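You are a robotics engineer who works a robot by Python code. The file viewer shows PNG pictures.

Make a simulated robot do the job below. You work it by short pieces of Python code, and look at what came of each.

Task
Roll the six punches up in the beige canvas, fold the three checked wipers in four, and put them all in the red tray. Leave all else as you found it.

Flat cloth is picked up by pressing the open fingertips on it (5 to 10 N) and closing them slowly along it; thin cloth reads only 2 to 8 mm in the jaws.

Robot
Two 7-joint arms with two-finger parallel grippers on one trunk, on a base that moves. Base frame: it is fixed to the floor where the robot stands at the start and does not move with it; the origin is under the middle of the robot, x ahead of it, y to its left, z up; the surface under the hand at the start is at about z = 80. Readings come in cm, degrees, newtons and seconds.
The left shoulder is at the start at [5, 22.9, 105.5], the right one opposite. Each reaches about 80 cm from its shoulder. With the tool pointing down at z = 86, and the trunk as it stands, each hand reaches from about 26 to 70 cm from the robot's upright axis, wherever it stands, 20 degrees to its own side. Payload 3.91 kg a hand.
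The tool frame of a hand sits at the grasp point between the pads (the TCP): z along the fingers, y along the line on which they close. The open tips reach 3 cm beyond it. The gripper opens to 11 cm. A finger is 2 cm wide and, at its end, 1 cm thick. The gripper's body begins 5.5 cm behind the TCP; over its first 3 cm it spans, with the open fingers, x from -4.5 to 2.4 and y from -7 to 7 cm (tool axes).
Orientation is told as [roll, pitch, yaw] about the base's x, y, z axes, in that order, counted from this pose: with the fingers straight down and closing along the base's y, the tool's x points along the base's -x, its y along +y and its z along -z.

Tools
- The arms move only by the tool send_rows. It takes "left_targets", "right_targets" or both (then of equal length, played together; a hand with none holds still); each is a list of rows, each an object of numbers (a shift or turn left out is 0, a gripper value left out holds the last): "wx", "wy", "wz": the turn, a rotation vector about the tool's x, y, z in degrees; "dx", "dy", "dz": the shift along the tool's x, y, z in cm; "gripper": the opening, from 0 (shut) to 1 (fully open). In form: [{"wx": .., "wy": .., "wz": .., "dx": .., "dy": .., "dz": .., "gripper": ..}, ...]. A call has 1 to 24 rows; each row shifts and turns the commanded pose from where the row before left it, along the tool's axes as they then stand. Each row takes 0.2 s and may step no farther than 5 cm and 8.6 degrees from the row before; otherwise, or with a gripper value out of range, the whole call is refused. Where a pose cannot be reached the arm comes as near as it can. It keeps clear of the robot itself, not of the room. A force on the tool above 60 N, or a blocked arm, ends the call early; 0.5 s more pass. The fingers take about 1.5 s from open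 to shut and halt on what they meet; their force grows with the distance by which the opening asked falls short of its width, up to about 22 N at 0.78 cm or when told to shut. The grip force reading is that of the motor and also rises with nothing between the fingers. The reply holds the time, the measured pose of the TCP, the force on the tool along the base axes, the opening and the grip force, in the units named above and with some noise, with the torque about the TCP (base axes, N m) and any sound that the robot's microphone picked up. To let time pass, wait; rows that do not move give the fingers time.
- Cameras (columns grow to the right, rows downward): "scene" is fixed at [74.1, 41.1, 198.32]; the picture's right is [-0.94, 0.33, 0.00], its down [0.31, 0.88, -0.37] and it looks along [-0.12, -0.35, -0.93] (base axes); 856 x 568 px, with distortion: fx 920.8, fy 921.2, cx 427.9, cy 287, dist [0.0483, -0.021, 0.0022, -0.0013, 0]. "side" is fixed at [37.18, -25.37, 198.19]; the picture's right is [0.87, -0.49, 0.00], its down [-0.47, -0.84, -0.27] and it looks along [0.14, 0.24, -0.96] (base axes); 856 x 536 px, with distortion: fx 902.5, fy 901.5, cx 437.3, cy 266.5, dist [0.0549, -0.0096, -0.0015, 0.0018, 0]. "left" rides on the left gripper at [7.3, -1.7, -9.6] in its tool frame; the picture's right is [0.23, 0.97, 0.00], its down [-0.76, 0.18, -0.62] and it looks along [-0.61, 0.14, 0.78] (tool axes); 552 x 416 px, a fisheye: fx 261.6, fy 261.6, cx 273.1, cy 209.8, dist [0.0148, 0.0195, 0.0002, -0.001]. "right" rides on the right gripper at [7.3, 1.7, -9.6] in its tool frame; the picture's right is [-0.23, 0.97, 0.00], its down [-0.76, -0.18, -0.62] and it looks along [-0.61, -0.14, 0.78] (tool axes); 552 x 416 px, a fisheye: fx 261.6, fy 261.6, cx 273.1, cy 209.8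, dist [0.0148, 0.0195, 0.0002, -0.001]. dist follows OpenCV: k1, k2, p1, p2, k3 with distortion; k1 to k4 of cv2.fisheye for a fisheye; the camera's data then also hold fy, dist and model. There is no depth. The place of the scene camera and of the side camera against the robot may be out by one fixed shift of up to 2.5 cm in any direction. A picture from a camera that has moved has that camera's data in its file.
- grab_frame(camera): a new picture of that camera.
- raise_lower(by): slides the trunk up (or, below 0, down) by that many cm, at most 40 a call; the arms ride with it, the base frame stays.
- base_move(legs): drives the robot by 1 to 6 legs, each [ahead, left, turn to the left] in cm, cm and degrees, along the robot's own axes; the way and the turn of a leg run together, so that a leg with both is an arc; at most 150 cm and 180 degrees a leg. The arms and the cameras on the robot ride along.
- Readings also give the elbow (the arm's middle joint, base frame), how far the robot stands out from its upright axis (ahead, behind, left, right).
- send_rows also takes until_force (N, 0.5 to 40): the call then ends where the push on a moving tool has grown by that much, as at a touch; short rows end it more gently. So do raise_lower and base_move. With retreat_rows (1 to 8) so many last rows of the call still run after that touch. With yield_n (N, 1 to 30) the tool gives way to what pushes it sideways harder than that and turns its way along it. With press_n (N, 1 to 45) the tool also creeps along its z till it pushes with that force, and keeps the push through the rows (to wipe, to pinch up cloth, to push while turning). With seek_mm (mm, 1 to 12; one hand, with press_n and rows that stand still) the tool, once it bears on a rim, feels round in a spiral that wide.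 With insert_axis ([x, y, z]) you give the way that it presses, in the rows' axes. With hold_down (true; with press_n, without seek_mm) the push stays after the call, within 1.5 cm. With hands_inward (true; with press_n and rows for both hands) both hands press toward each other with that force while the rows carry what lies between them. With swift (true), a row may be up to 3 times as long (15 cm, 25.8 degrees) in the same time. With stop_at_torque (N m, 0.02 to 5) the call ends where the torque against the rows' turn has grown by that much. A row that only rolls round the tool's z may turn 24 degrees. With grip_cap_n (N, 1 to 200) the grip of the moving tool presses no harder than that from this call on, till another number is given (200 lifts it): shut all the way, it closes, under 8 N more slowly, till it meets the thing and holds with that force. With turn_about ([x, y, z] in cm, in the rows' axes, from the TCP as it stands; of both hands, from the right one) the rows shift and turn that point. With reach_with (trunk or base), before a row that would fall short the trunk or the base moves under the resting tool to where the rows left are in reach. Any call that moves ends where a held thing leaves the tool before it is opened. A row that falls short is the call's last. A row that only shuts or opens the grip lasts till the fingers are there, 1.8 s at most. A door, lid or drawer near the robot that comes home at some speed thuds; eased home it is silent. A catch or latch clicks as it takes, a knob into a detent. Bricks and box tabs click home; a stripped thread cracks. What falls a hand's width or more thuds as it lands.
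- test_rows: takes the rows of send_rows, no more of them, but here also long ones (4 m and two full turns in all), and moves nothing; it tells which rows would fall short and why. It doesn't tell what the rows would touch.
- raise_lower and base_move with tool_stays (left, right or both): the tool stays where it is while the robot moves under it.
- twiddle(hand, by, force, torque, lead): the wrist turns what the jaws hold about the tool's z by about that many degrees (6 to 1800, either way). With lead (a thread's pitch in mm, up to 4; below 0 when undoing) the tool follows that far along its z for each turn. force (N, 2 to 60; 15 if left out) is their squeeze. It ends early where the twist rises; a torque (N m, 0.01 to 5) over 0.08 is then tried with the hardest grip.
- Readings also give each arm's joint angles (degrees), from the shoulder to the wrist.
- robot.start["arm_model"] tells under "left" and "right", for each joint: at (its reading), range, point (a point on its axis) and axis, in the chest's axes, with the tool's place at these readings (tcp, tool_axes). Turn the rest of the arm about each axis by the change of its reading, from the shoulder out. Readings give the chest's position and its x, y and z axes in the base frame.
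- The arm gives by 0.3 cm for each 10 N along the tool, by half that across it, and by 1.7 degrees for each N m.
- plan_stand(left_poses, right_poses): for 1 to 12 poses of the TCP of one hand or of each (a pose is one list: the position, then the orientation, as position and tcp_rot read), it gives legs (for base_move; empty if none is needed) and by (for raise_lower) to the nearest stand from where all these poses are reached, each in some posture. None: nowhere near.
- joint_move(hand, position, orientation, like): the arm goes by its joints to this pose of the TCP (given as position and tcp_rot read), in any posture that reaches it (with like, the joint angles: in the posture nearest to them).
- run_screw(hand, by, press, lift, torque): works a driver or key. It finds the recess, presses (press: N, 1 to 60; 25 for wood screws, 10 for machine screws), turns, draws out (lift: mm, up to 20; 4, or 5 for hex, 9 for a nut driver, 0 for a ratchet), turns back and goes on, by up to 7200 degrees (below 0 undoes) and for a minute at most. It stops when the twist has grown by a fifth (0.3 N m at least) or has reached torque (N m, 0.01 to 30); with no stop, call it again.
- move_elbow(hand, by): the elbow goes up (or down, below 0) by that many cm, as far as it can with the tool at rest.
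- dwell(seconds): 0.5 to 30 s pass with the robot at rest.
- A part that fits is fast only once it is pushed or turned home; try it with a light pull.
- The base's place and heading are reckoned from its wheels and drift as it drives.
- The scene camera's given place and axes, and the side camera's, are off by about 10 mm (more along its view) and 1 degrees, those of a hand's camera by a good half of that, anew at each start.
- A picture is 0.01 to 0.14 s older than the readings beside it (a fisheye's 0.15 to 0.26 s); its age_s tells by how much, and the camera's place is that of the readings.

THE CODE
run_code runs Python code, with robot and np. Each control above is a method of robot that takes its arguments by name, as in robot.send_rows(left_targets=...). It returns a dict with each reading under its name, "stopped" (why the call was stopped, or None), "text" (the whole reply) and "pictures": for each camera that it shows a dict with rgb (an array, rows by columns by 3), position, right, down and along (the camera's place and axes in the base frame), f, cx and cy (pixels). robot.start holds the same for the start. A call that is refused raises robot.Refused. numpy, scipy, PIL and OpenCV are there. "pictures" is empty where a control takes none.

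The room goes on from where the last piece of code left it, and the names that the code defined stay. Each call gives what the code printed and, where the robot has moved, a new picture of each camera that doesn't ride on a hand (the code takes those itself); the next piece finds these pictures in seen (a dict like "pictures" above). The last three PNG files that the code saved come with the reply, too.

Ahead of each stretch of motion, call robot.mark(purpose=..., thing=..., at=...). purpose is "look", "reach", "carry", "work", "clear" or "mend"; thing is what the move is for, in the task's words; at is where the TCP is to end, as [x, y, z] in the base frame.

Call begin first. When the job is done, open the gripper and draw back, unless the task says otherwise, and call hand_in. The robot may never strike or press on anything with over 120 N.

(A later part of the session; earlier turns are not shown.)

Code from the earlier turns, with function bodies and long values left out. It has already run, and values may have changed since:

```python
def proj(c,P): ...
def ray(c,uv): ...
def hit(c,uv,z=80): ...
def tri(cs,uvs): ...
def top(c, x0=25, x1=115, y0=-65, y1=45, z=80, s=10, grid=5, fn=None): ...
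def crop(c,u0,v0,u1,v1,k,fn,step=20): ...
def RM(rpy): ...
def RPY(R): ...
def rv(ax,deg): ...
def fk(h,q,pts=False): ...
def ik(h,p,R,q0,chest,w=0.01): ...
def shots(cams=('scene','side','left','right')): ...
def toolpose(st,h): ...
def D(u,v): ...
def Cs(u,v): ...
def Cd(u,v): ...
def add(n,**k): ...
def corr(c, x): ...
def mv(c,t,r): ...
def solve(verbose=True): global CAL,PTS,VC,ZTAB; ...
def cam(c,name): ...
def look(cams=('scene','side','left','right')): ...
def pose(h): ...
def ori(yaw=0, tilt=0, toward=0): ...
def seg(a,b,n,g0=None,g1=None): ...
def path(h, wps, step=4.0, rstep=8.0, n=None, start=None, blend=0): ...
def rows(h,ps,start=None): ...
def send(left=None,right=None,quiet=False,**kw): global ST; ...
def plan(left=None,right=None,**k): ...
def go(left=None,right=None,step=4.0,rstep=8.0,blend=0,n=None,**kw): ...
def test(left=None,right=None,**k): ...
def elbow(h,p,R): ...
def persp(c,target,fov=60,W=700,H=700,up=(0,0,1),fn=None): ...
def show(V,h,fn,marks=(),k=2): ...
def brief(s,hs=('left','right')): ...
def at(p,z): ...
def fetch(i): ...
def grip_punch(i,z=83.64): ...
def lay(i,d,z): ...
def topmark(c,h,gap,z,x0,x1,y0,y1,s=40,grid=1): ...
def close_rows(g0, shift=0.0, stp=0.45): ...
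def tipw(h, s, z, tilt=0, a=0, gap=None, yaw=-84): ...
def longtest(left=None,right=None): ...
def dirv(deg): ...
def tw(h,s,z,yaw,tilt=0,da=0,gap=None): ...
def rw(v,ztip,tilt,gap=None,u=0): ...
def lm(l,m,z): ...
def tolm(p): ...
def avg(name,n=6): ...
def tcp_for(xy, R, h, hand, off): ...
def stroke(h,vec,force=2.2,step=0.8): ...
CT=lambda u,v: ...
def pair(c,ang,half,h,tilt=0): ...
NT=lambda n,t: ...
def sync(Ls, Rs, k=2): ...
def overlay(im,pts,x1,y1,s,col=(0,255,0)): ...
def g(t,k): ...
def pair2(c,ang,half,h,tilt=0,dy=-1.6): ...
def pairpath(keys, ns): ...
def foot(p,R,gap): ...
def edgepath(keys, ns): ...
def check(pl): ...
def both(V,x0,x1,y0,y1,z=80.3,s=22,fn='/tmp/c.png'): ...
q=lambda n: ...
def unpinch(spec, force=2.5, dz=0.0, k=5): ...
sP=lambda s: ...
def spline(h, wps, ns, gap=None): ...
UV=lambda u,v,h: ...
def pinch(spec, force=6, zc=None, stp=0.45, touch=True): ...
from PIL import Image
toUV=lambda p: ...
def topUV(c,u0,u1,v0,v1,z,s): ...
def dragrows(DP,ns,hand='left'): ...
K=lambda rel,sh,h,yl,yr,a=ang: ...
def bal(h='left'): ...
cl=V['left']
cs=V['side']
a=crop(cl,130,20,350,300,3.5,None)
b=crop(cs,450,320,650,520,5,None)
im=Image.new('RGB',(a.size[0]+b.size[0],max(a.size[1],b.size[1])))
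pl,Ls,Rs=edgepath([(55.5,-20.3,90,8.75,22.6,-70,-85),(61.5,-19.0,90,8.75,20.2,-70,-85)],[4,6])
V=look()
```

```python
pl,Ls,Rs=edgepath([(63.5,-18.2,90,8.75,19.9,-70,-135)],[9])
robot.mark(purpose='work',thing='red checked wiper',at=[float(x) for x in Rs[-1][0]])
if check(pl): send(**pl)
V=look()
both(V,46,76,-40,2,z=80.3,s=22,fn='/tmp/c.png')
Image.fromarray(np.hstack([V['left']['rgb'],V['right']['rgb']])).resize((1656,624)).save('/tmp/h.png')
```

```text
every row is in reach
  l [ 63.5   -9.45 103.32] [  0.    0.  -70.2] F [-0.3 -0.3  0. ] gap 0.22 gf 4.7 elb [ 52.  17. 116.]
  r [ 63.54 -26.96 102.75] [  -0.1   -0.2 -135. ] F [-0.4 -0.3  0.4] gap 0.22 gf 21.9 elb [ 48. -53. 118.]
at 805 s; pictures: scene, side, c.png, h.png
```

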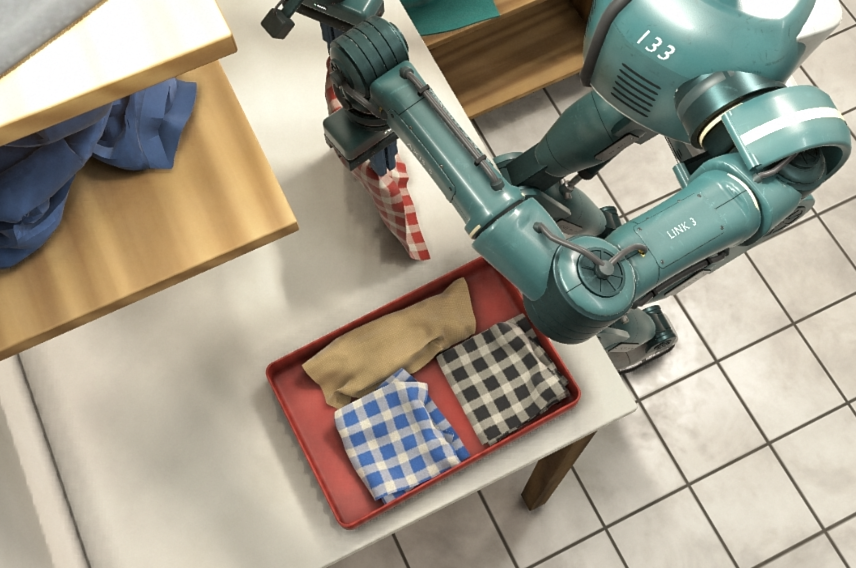

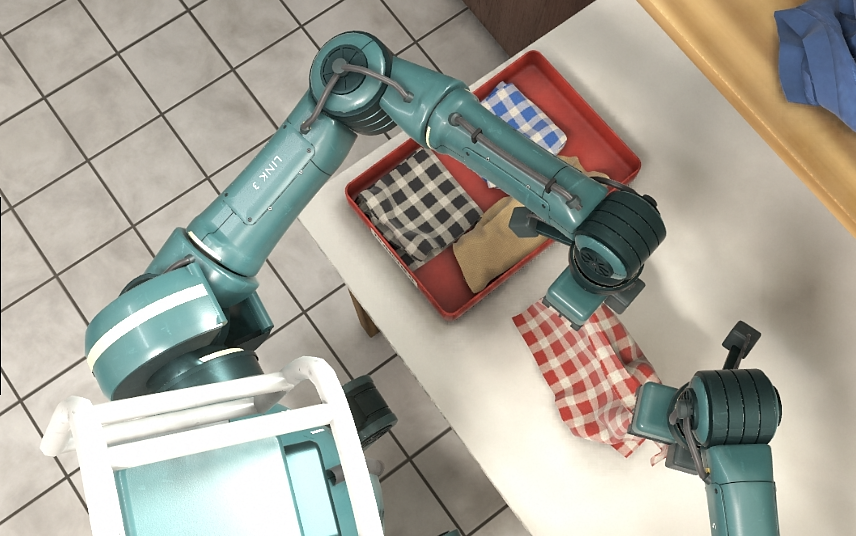

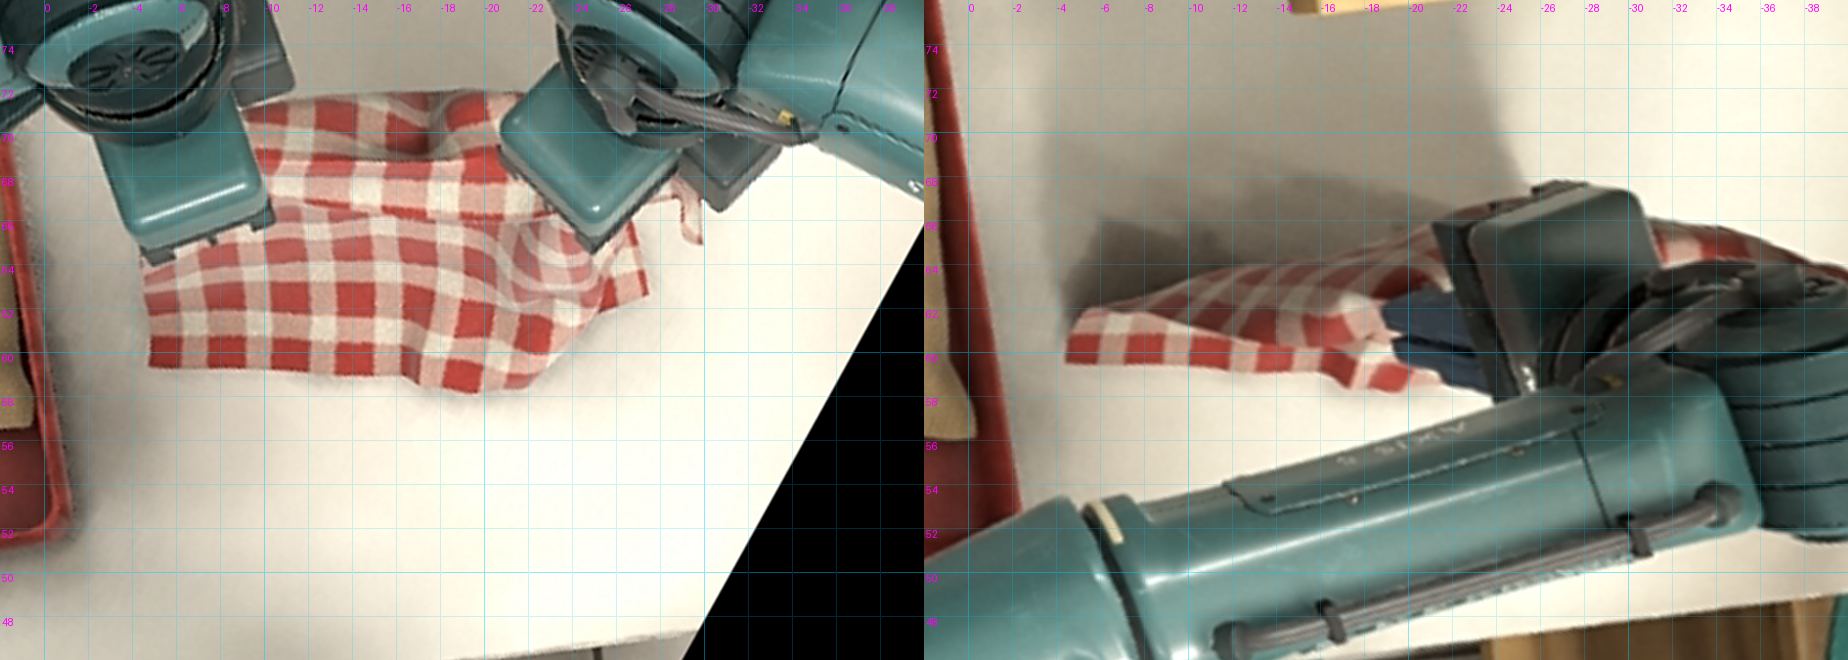

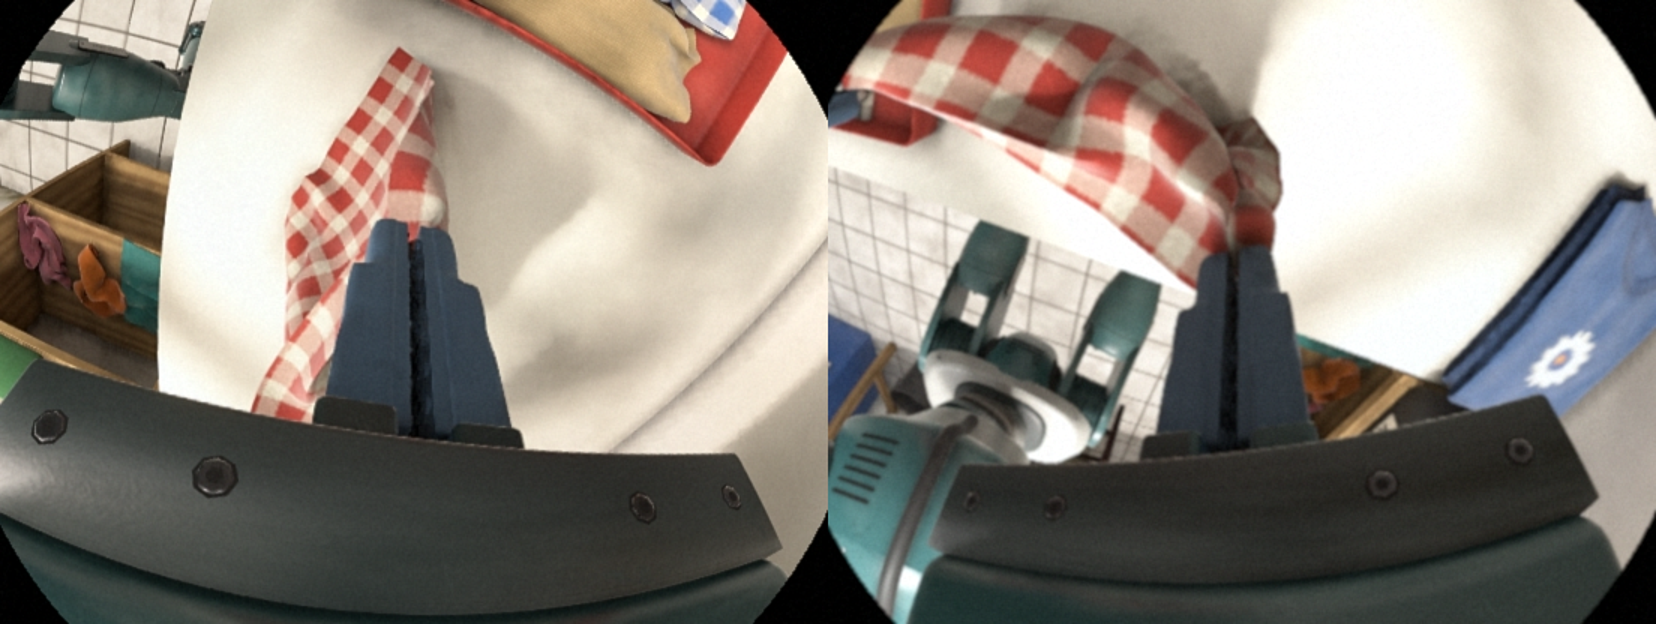

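```python
cs=avg('side',8);cl=avg('left',5);cc=avg('scene',5)
a=crop(cs,540,370,690,490,7,None);b=crop(cl,150,100,270,290,4.4,None)
im=Image.new('RGB',(a.size[0]+b.size[0],max(a.size[1],b.size[1])));im.paste(a,(0,0));im.paste(b,(a.size[0],0));im.save('/tmp/c.png')
cr=avg('right',5);crop(cr,130,0,350,220,4.5,'/tmp/d.png')
```

```text
at 805 s; pictures: c.png, d.png
```

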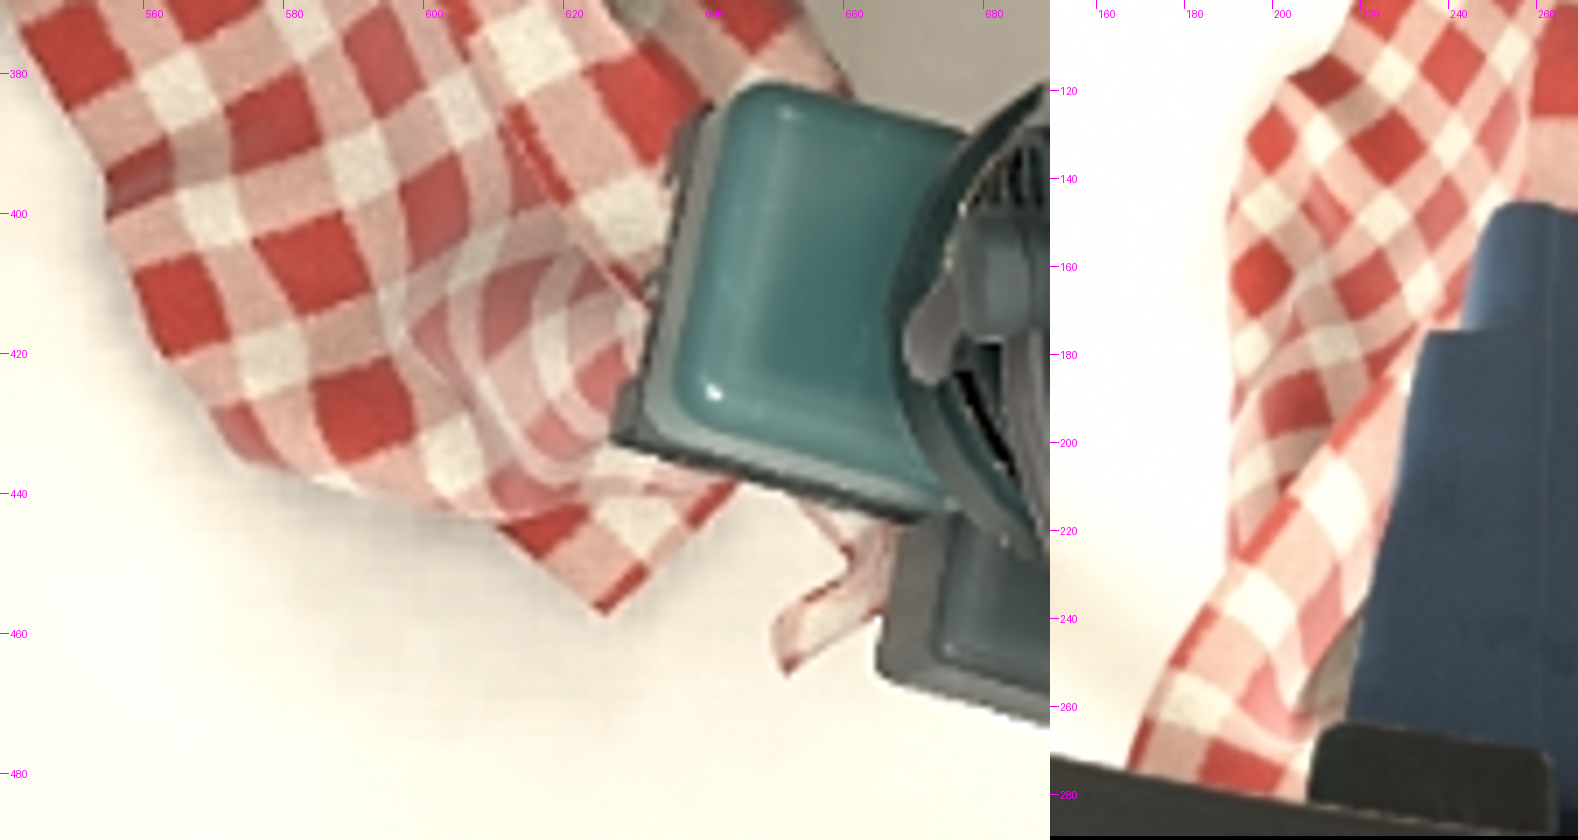

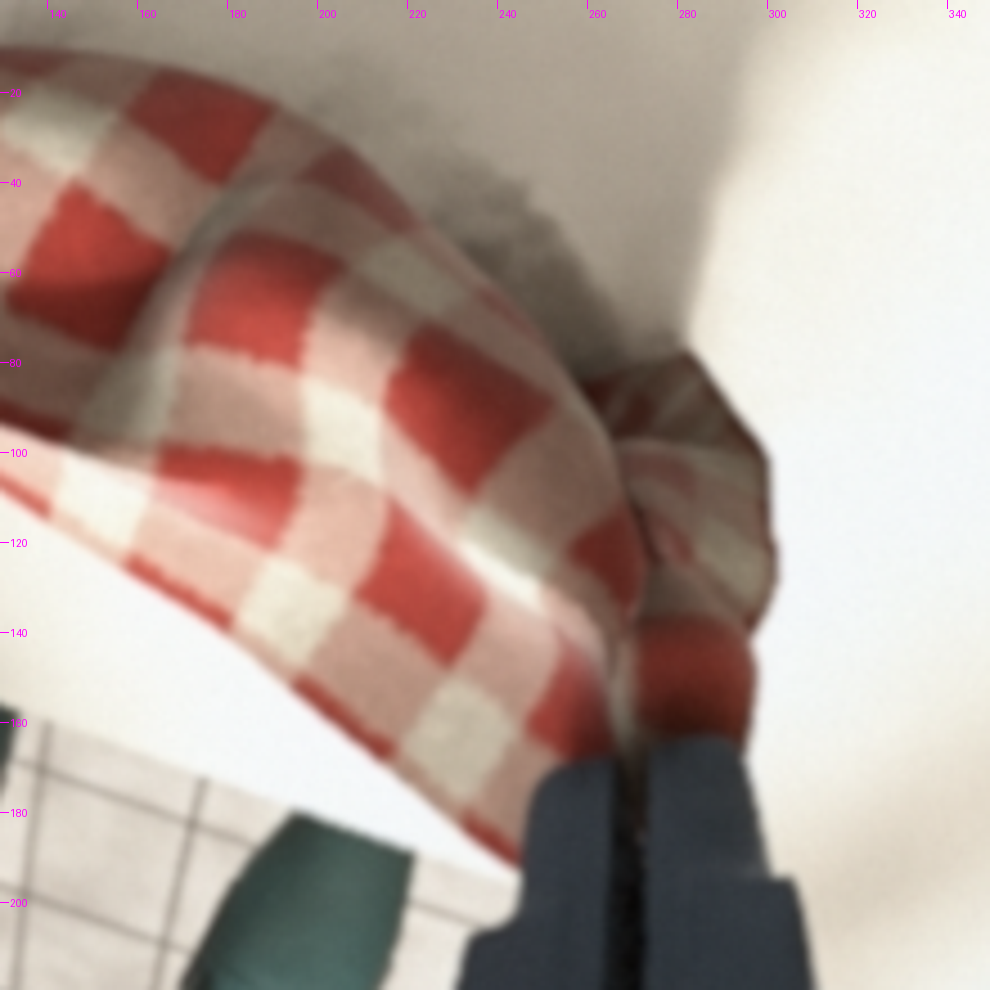

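```python
pl,Ls,Rs=edgepath([(68,-18.0,90,8.75,16.0,-66,-135),(74.3,-18.0,90,8.75,9.8,-60,-135)],[4,6])
robot.mark(purpose='work',thing='red checked wiper',at=[float(x) for x in Ls[-1][0]])
if check(pl): send(**pl)
V=look()
both(V,50,84,-38,2,z=80.3,s=23,fn='/tmp/c.png')
Image.fromarray(np.hstack([V['left']['rgb'],V['right']['rgb']])).resize((1656,624)).save('/tmp/h.png')
```

```text
every row is in reach
  l [74.27 -9.24 93.05] [  0.2   0.  -59.8] F [-0.1 -0.5  0.1] gap 0.22 gf 4.6 elb [ 54.  13. 110.]
  r [ 74.33 -26.67  92.78] [   0.2    0.2 -134.9] F [-0.4 -0.2  0.3] gap 0.22 gf 22.0 elb [ 53. -48. 112.]
at 807 s; pictures: scene, side, c.png, h.png
```

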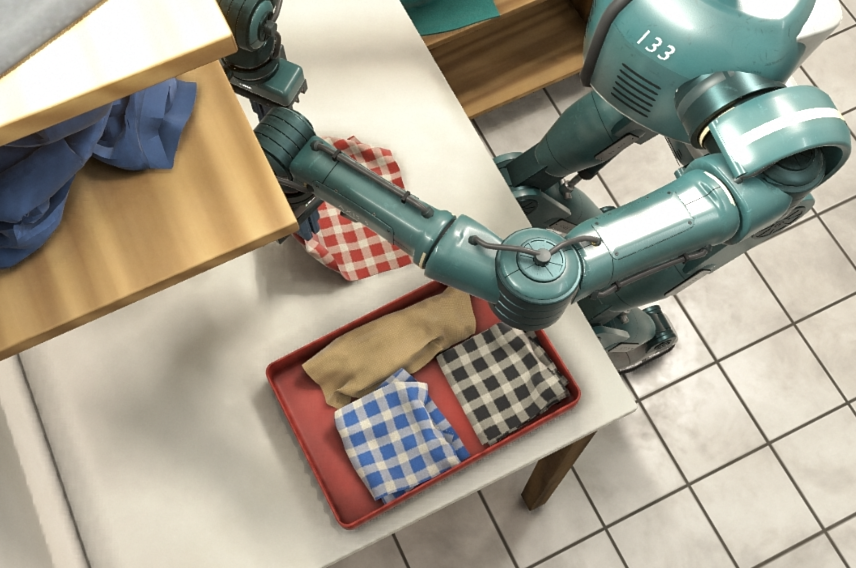

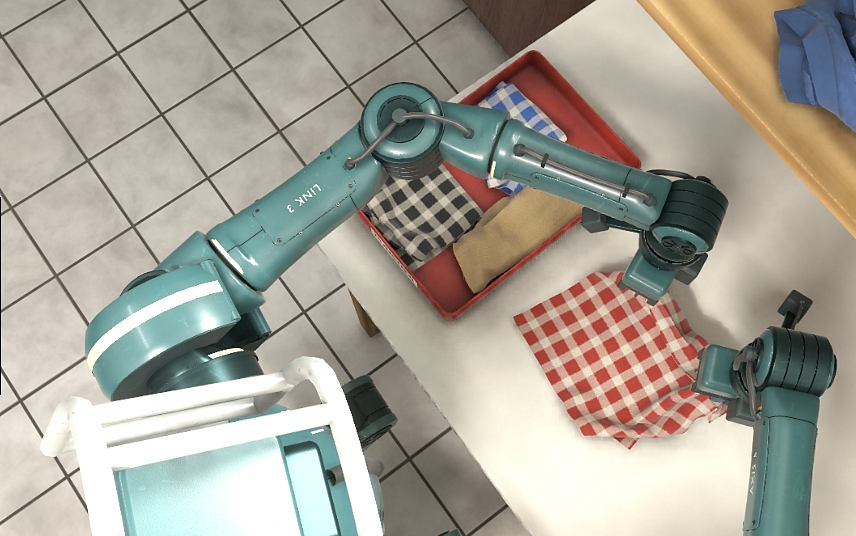

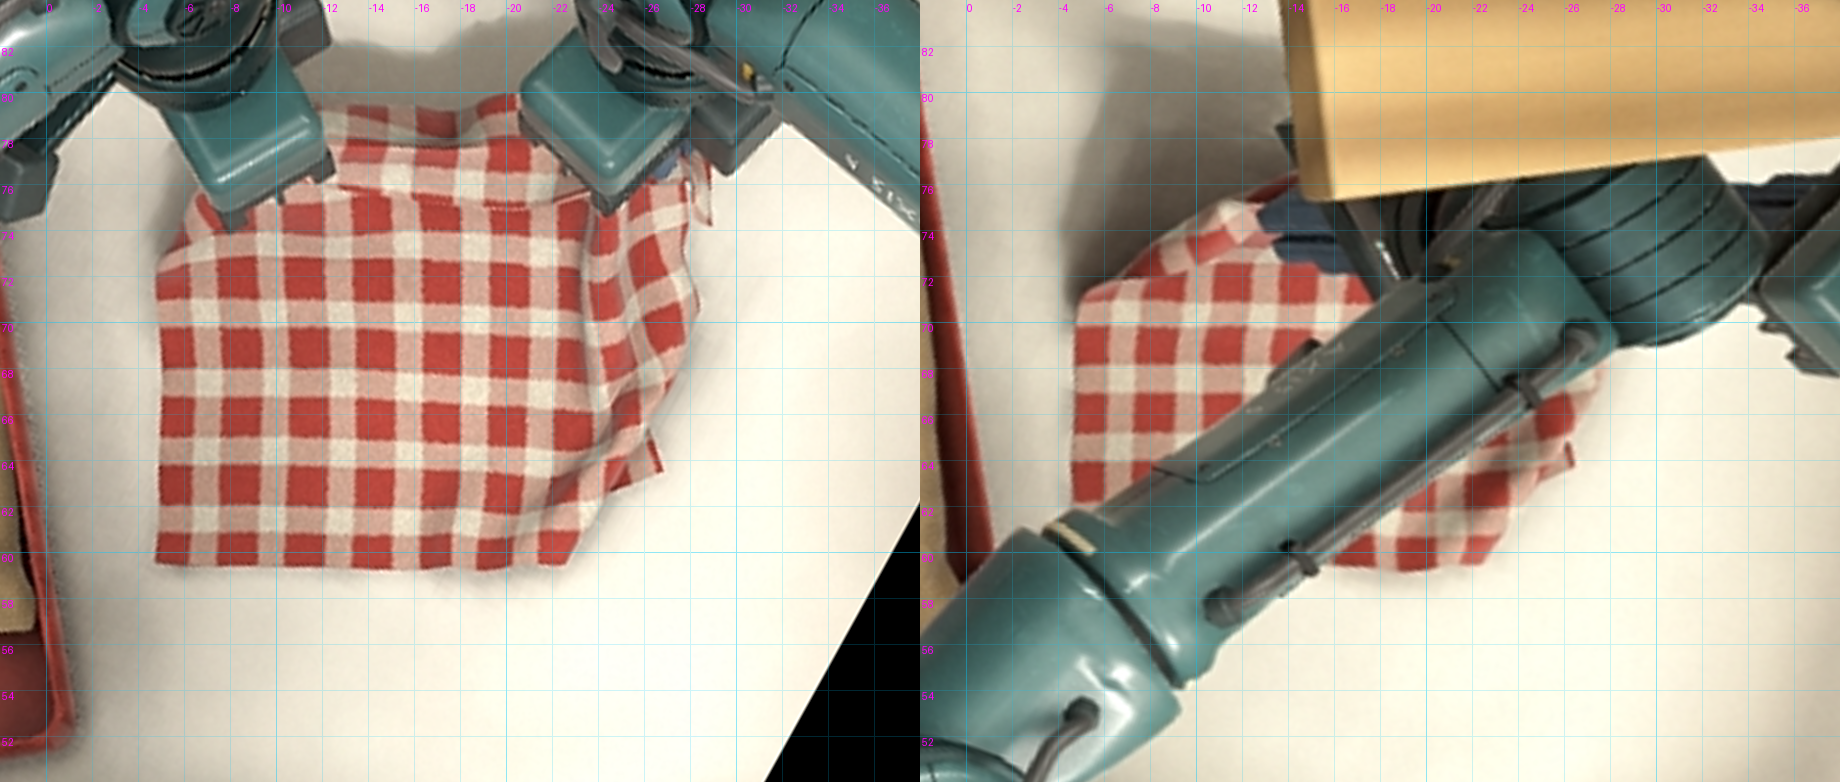

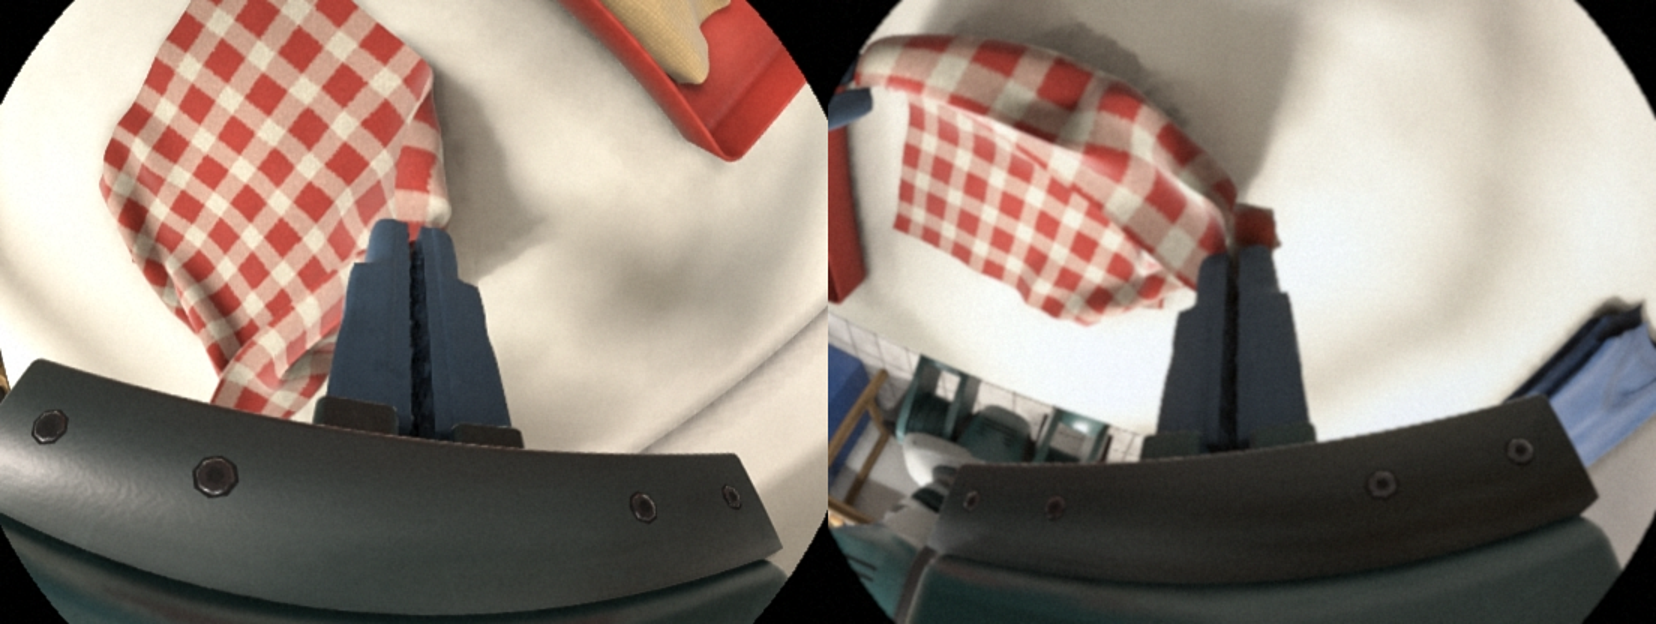

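```python
hx=59.4
pl,Ls,Rs=edgepath([(hx+11.8,-18.3,90.5,8.75,10.7,-50,-135),(hx+7.6,-18.7,91,8.75,9.1,-36,-135),(hx+3.9,-19.1,92,8.75,5.4,-22,-135),(hx+2.3,-19.3,92.3,8.75,2.6,-14,-135)],[3,4,4,4])
robot.mark(purpose='work',thing='red checked wiper',at=[float(x) for x in Ls[-1][0]])
if check(pl): send(**pl)
V=look()
both(V,50,84,-38,2,z=80.3,s=23,fn='/tmp/c.png')
Image.fromarray(np.hstack([V['left']['rgb'],V['right']['rgb']])).resize((1656,624)).save('/tmp/h.png')
im=top(avg('left',4),x0=54,x1=74,y0=-24,y1=0,z=80.3,s=40,grid=2,fn='/tmp/d.png')
```

```text
every row is in reach
  l [ 61.34 -10.59  85.97] [  0.    0.1 -13.8] F [-0.2 -0.7  0.3] gap 0.22 gf 4.7 elb [ 53.  18. 109.]
  r [ 62.03 -28.13  85.49] [  -0.2    0.  -134.9] F [-0.2 -0.2  0.3] gap 0.22 gf 22.4 elb [ 49. -55. 111.]
at 811 s; pictures: scene, side, c.png, h.png, d.png
```

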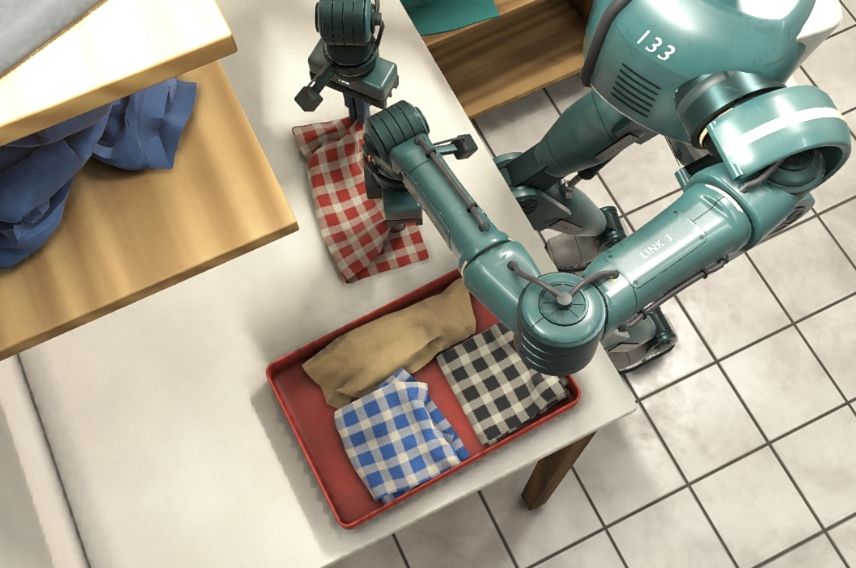

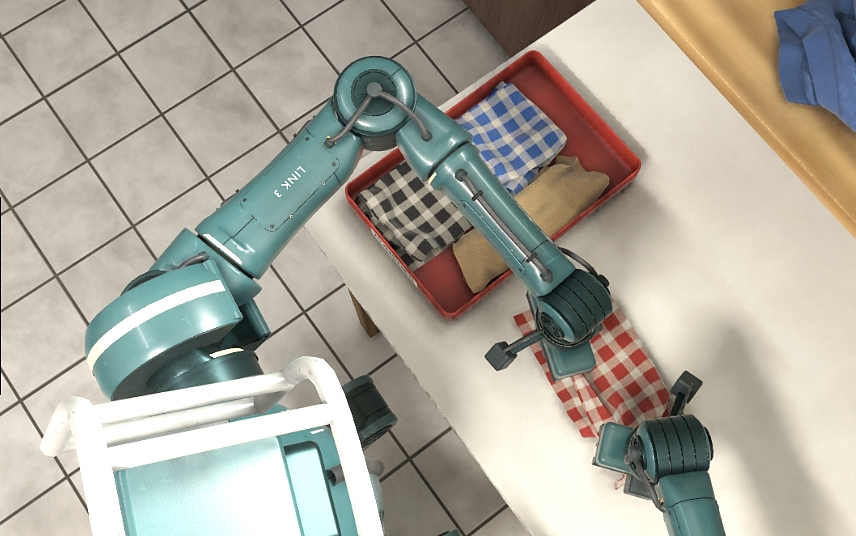

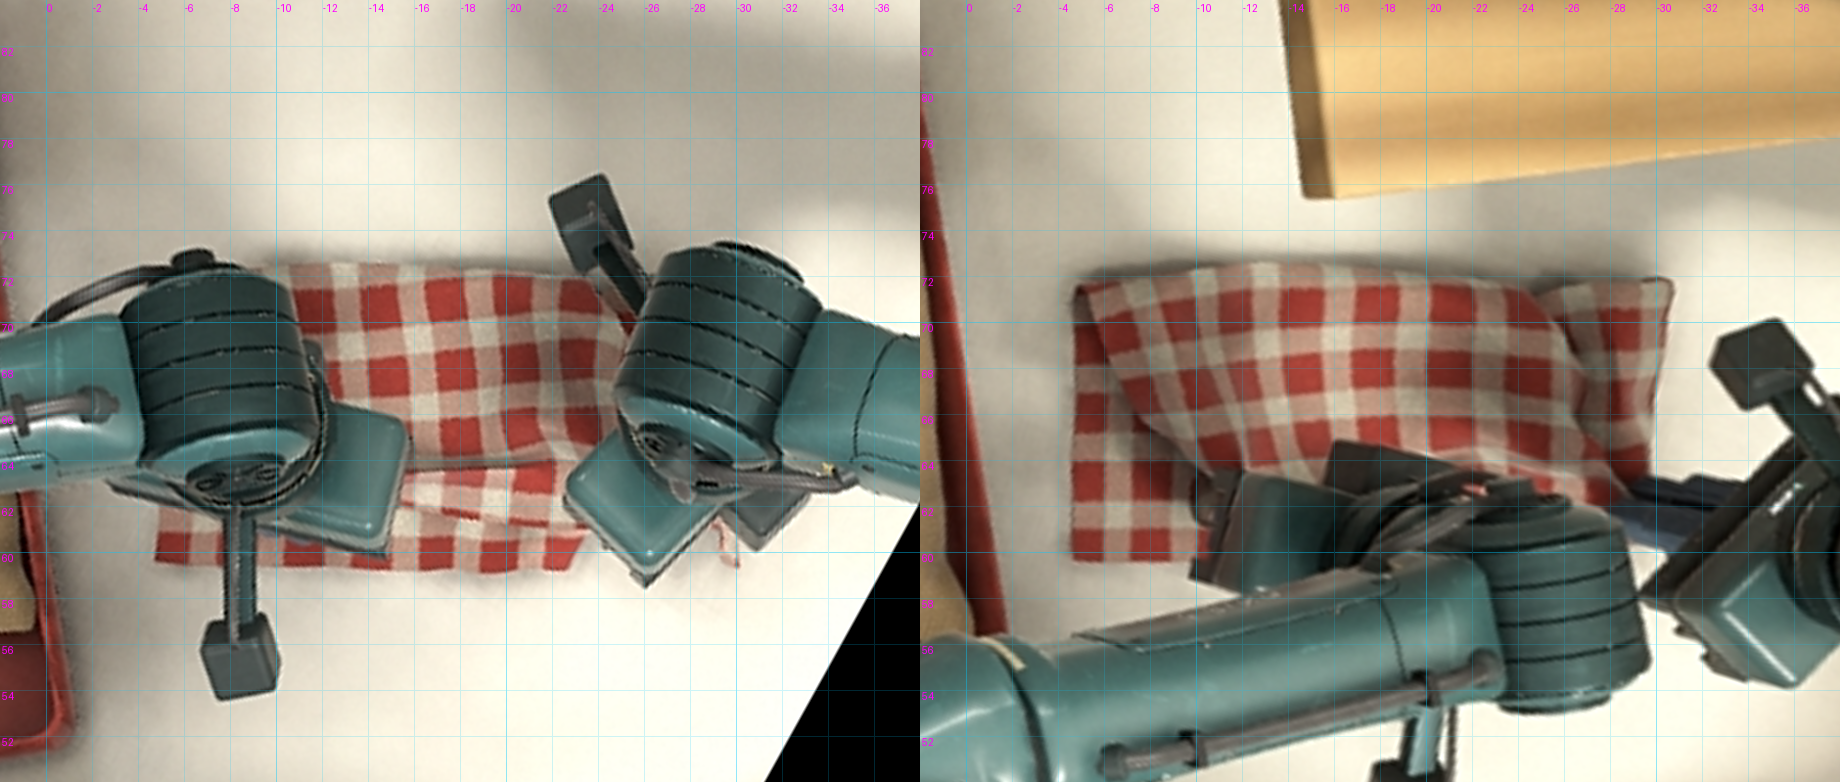

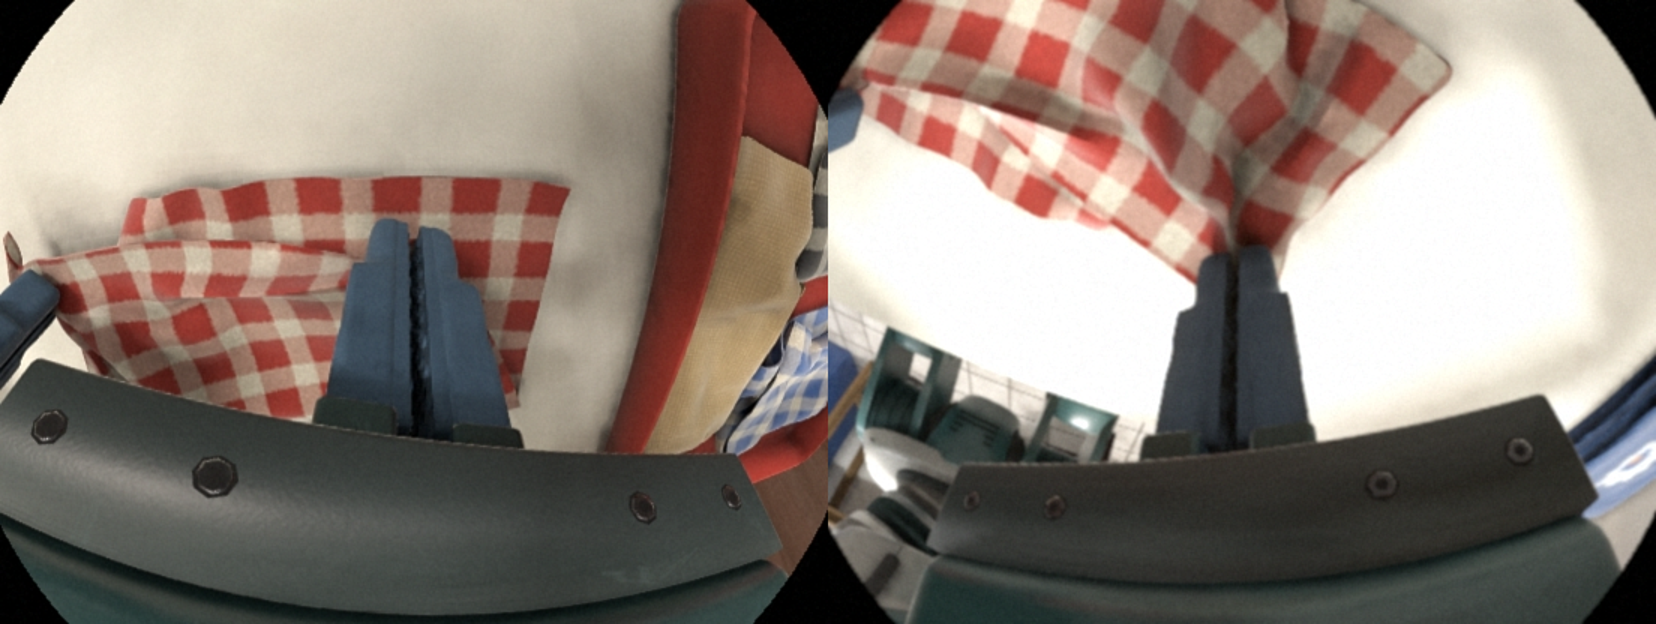

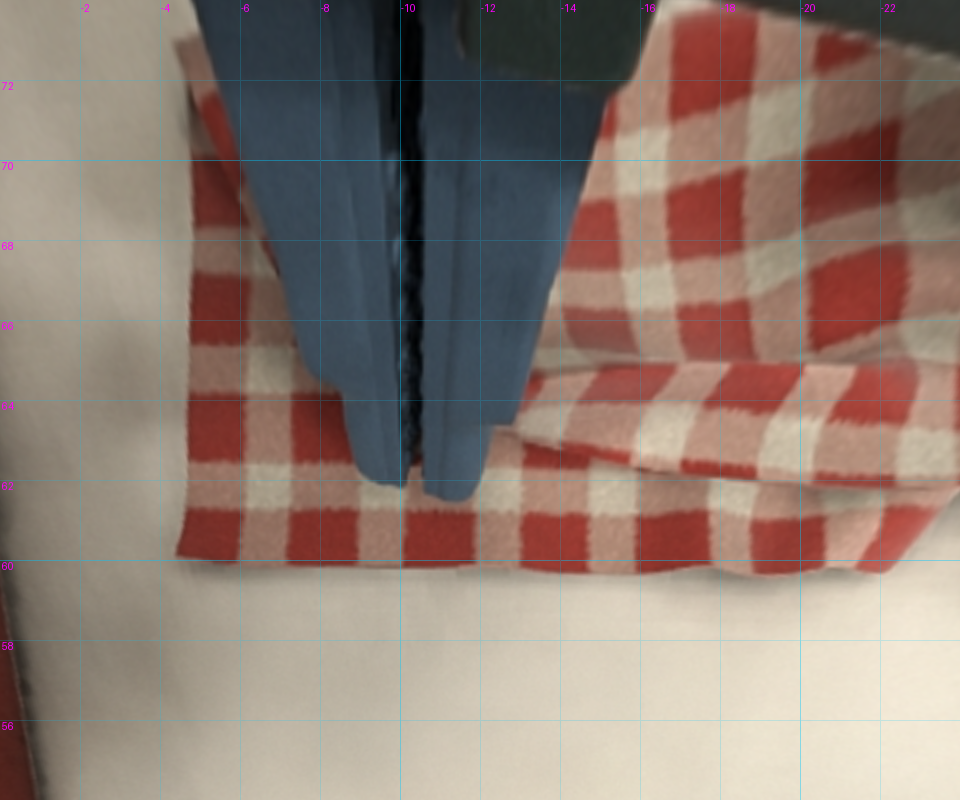

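```python
cs=avg('side',8);cl=avg('left',5);cc=avg('scene',8);cr=avg('right',5)
a=crop(cc,325,185,445,295,8,None);b=crop(cr,0,0,140,150,6,None)
im=Image.new('RGB',(a.size[0]+b.size[0],max(a.size[1],b.size[1])));im.paste(a,(0,0));im.paste(b,(a.size[0],0));im.save('/tmp/c.png')
p,R=pose('left');print(proj(cc,p+R[:,2]*3),proj(cr,p+R[:,2]*3))
crop(cl,170,110,390,300,4.5,'/tmp/d.png')
```

```text
[402.39 215.82] [-4.85 64.78]
at 811 s; pictures: c.png, d.png
```

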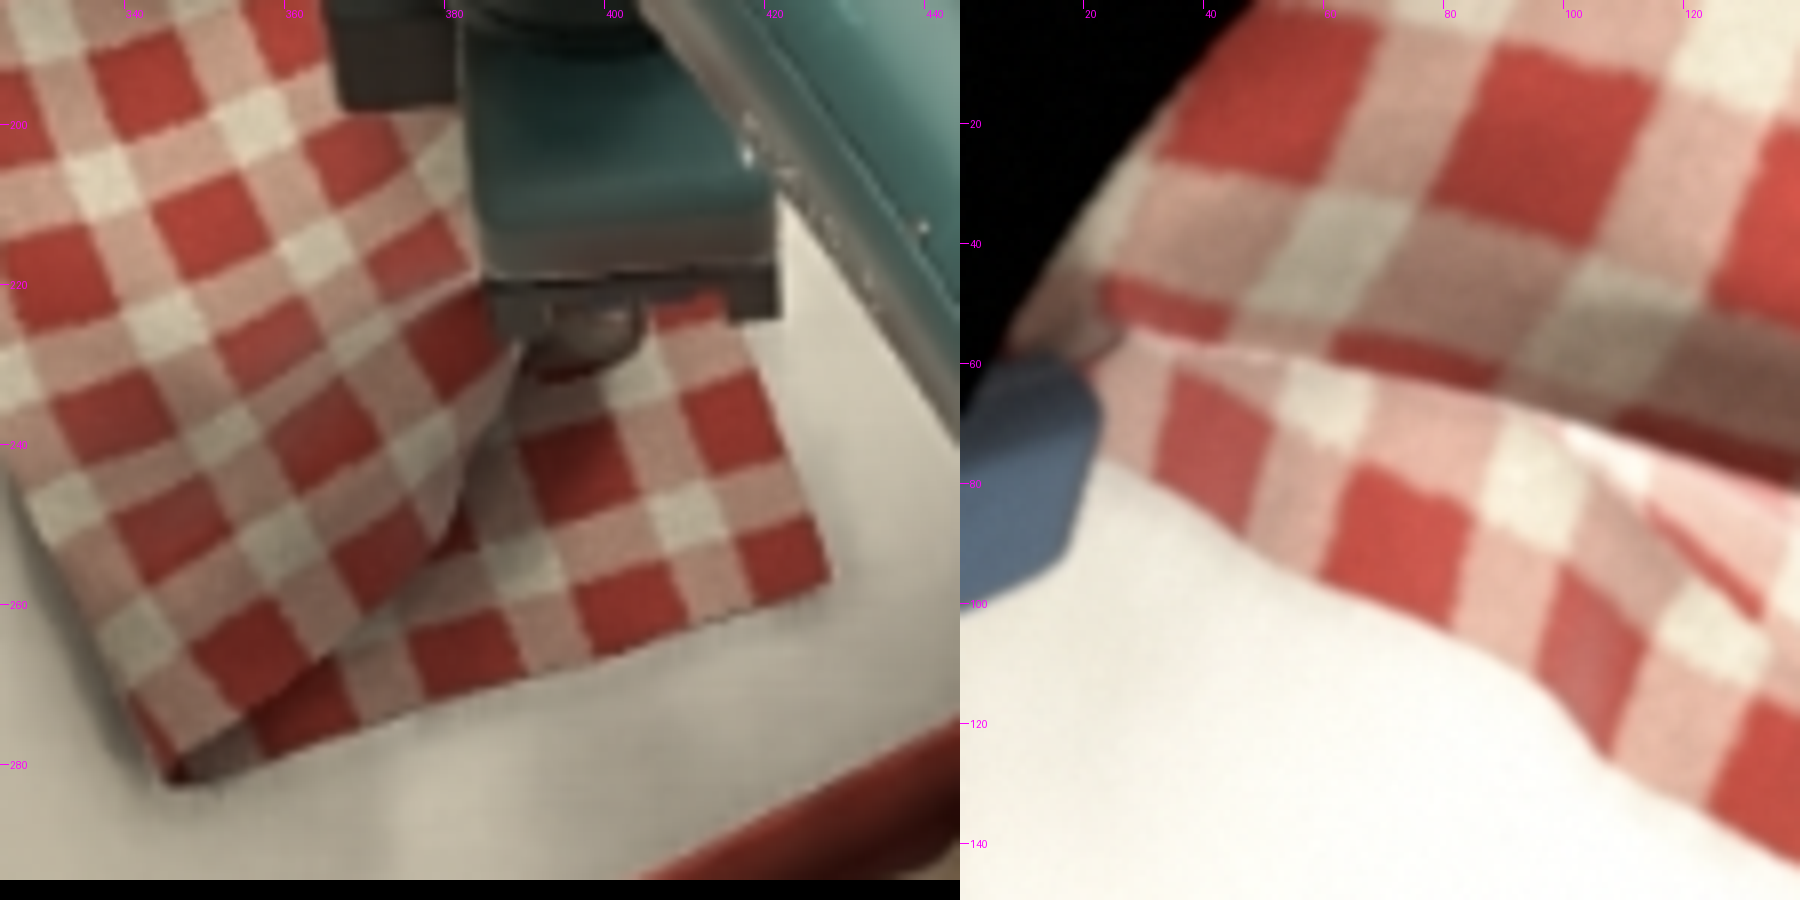

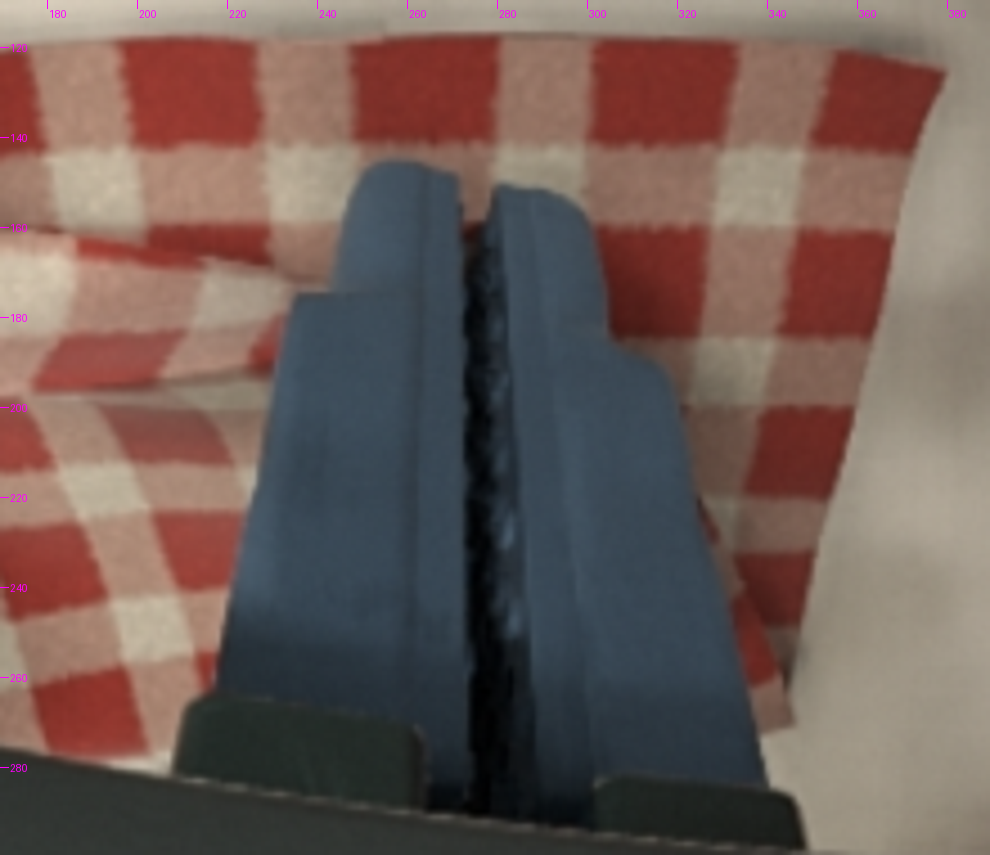

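```python
RLn=ori(-12);RRn=ori(-135)
robot.mark(purpose='work',thing='red checked wiper',at=[59.9,-10.3,84.05])
l=spline('left',[(np.array([59.9,-9.6,85.7]),RLn),(np.array([59.8,-10.0,84.7]),RLn),(np.array([59.9,-10.4,84.05]),RLn)],[3,2,2])
r=spline('right',[(np.array([61.0,-27.1,85.2]),RRn),(np.array([61.2,-27.4,84.3]),RRn),(np.array([61.4,-27.7,83.65]),RRn)],[3,2,2])
send(left=l,right=r,until_force=4)
V=look()
Image.fromarray(np.hstack([V['left']['rgb'],V['right']['rgb']])).resize((1656,624)).save('/tmp/h.png')
both(V,50,84,-38,2,z=80.3,s=23,fn='/tmp/c.png')
```

```text
l [ 59.91 -10.29  84.43] [  0.    0.  -12.2] F [ 0.1 -0.4  2.8] gap 0.22 gf 4.7 elb [ 53.  19. 108.]
  r [ 61.36 -27.62  83.8 ] [   0.3    0.1 -134.9] F [-0.3 -0.2  0.4] gap 0.22 gf 21.8 elb [ 50. -54. 110.]
  ! stopped in row 7 (left hand): the force on the tool changed by as much as was asked; the commanded pose now lies on the row's line, as far along as the tool got ["stopped in row 7 (left hand): the force on the tool changed by as much as was asked; the commanded pose now lies on the row's line, as far along as the tool got"]
at 813 s; pictures: scene, side, h.png, c.png
```

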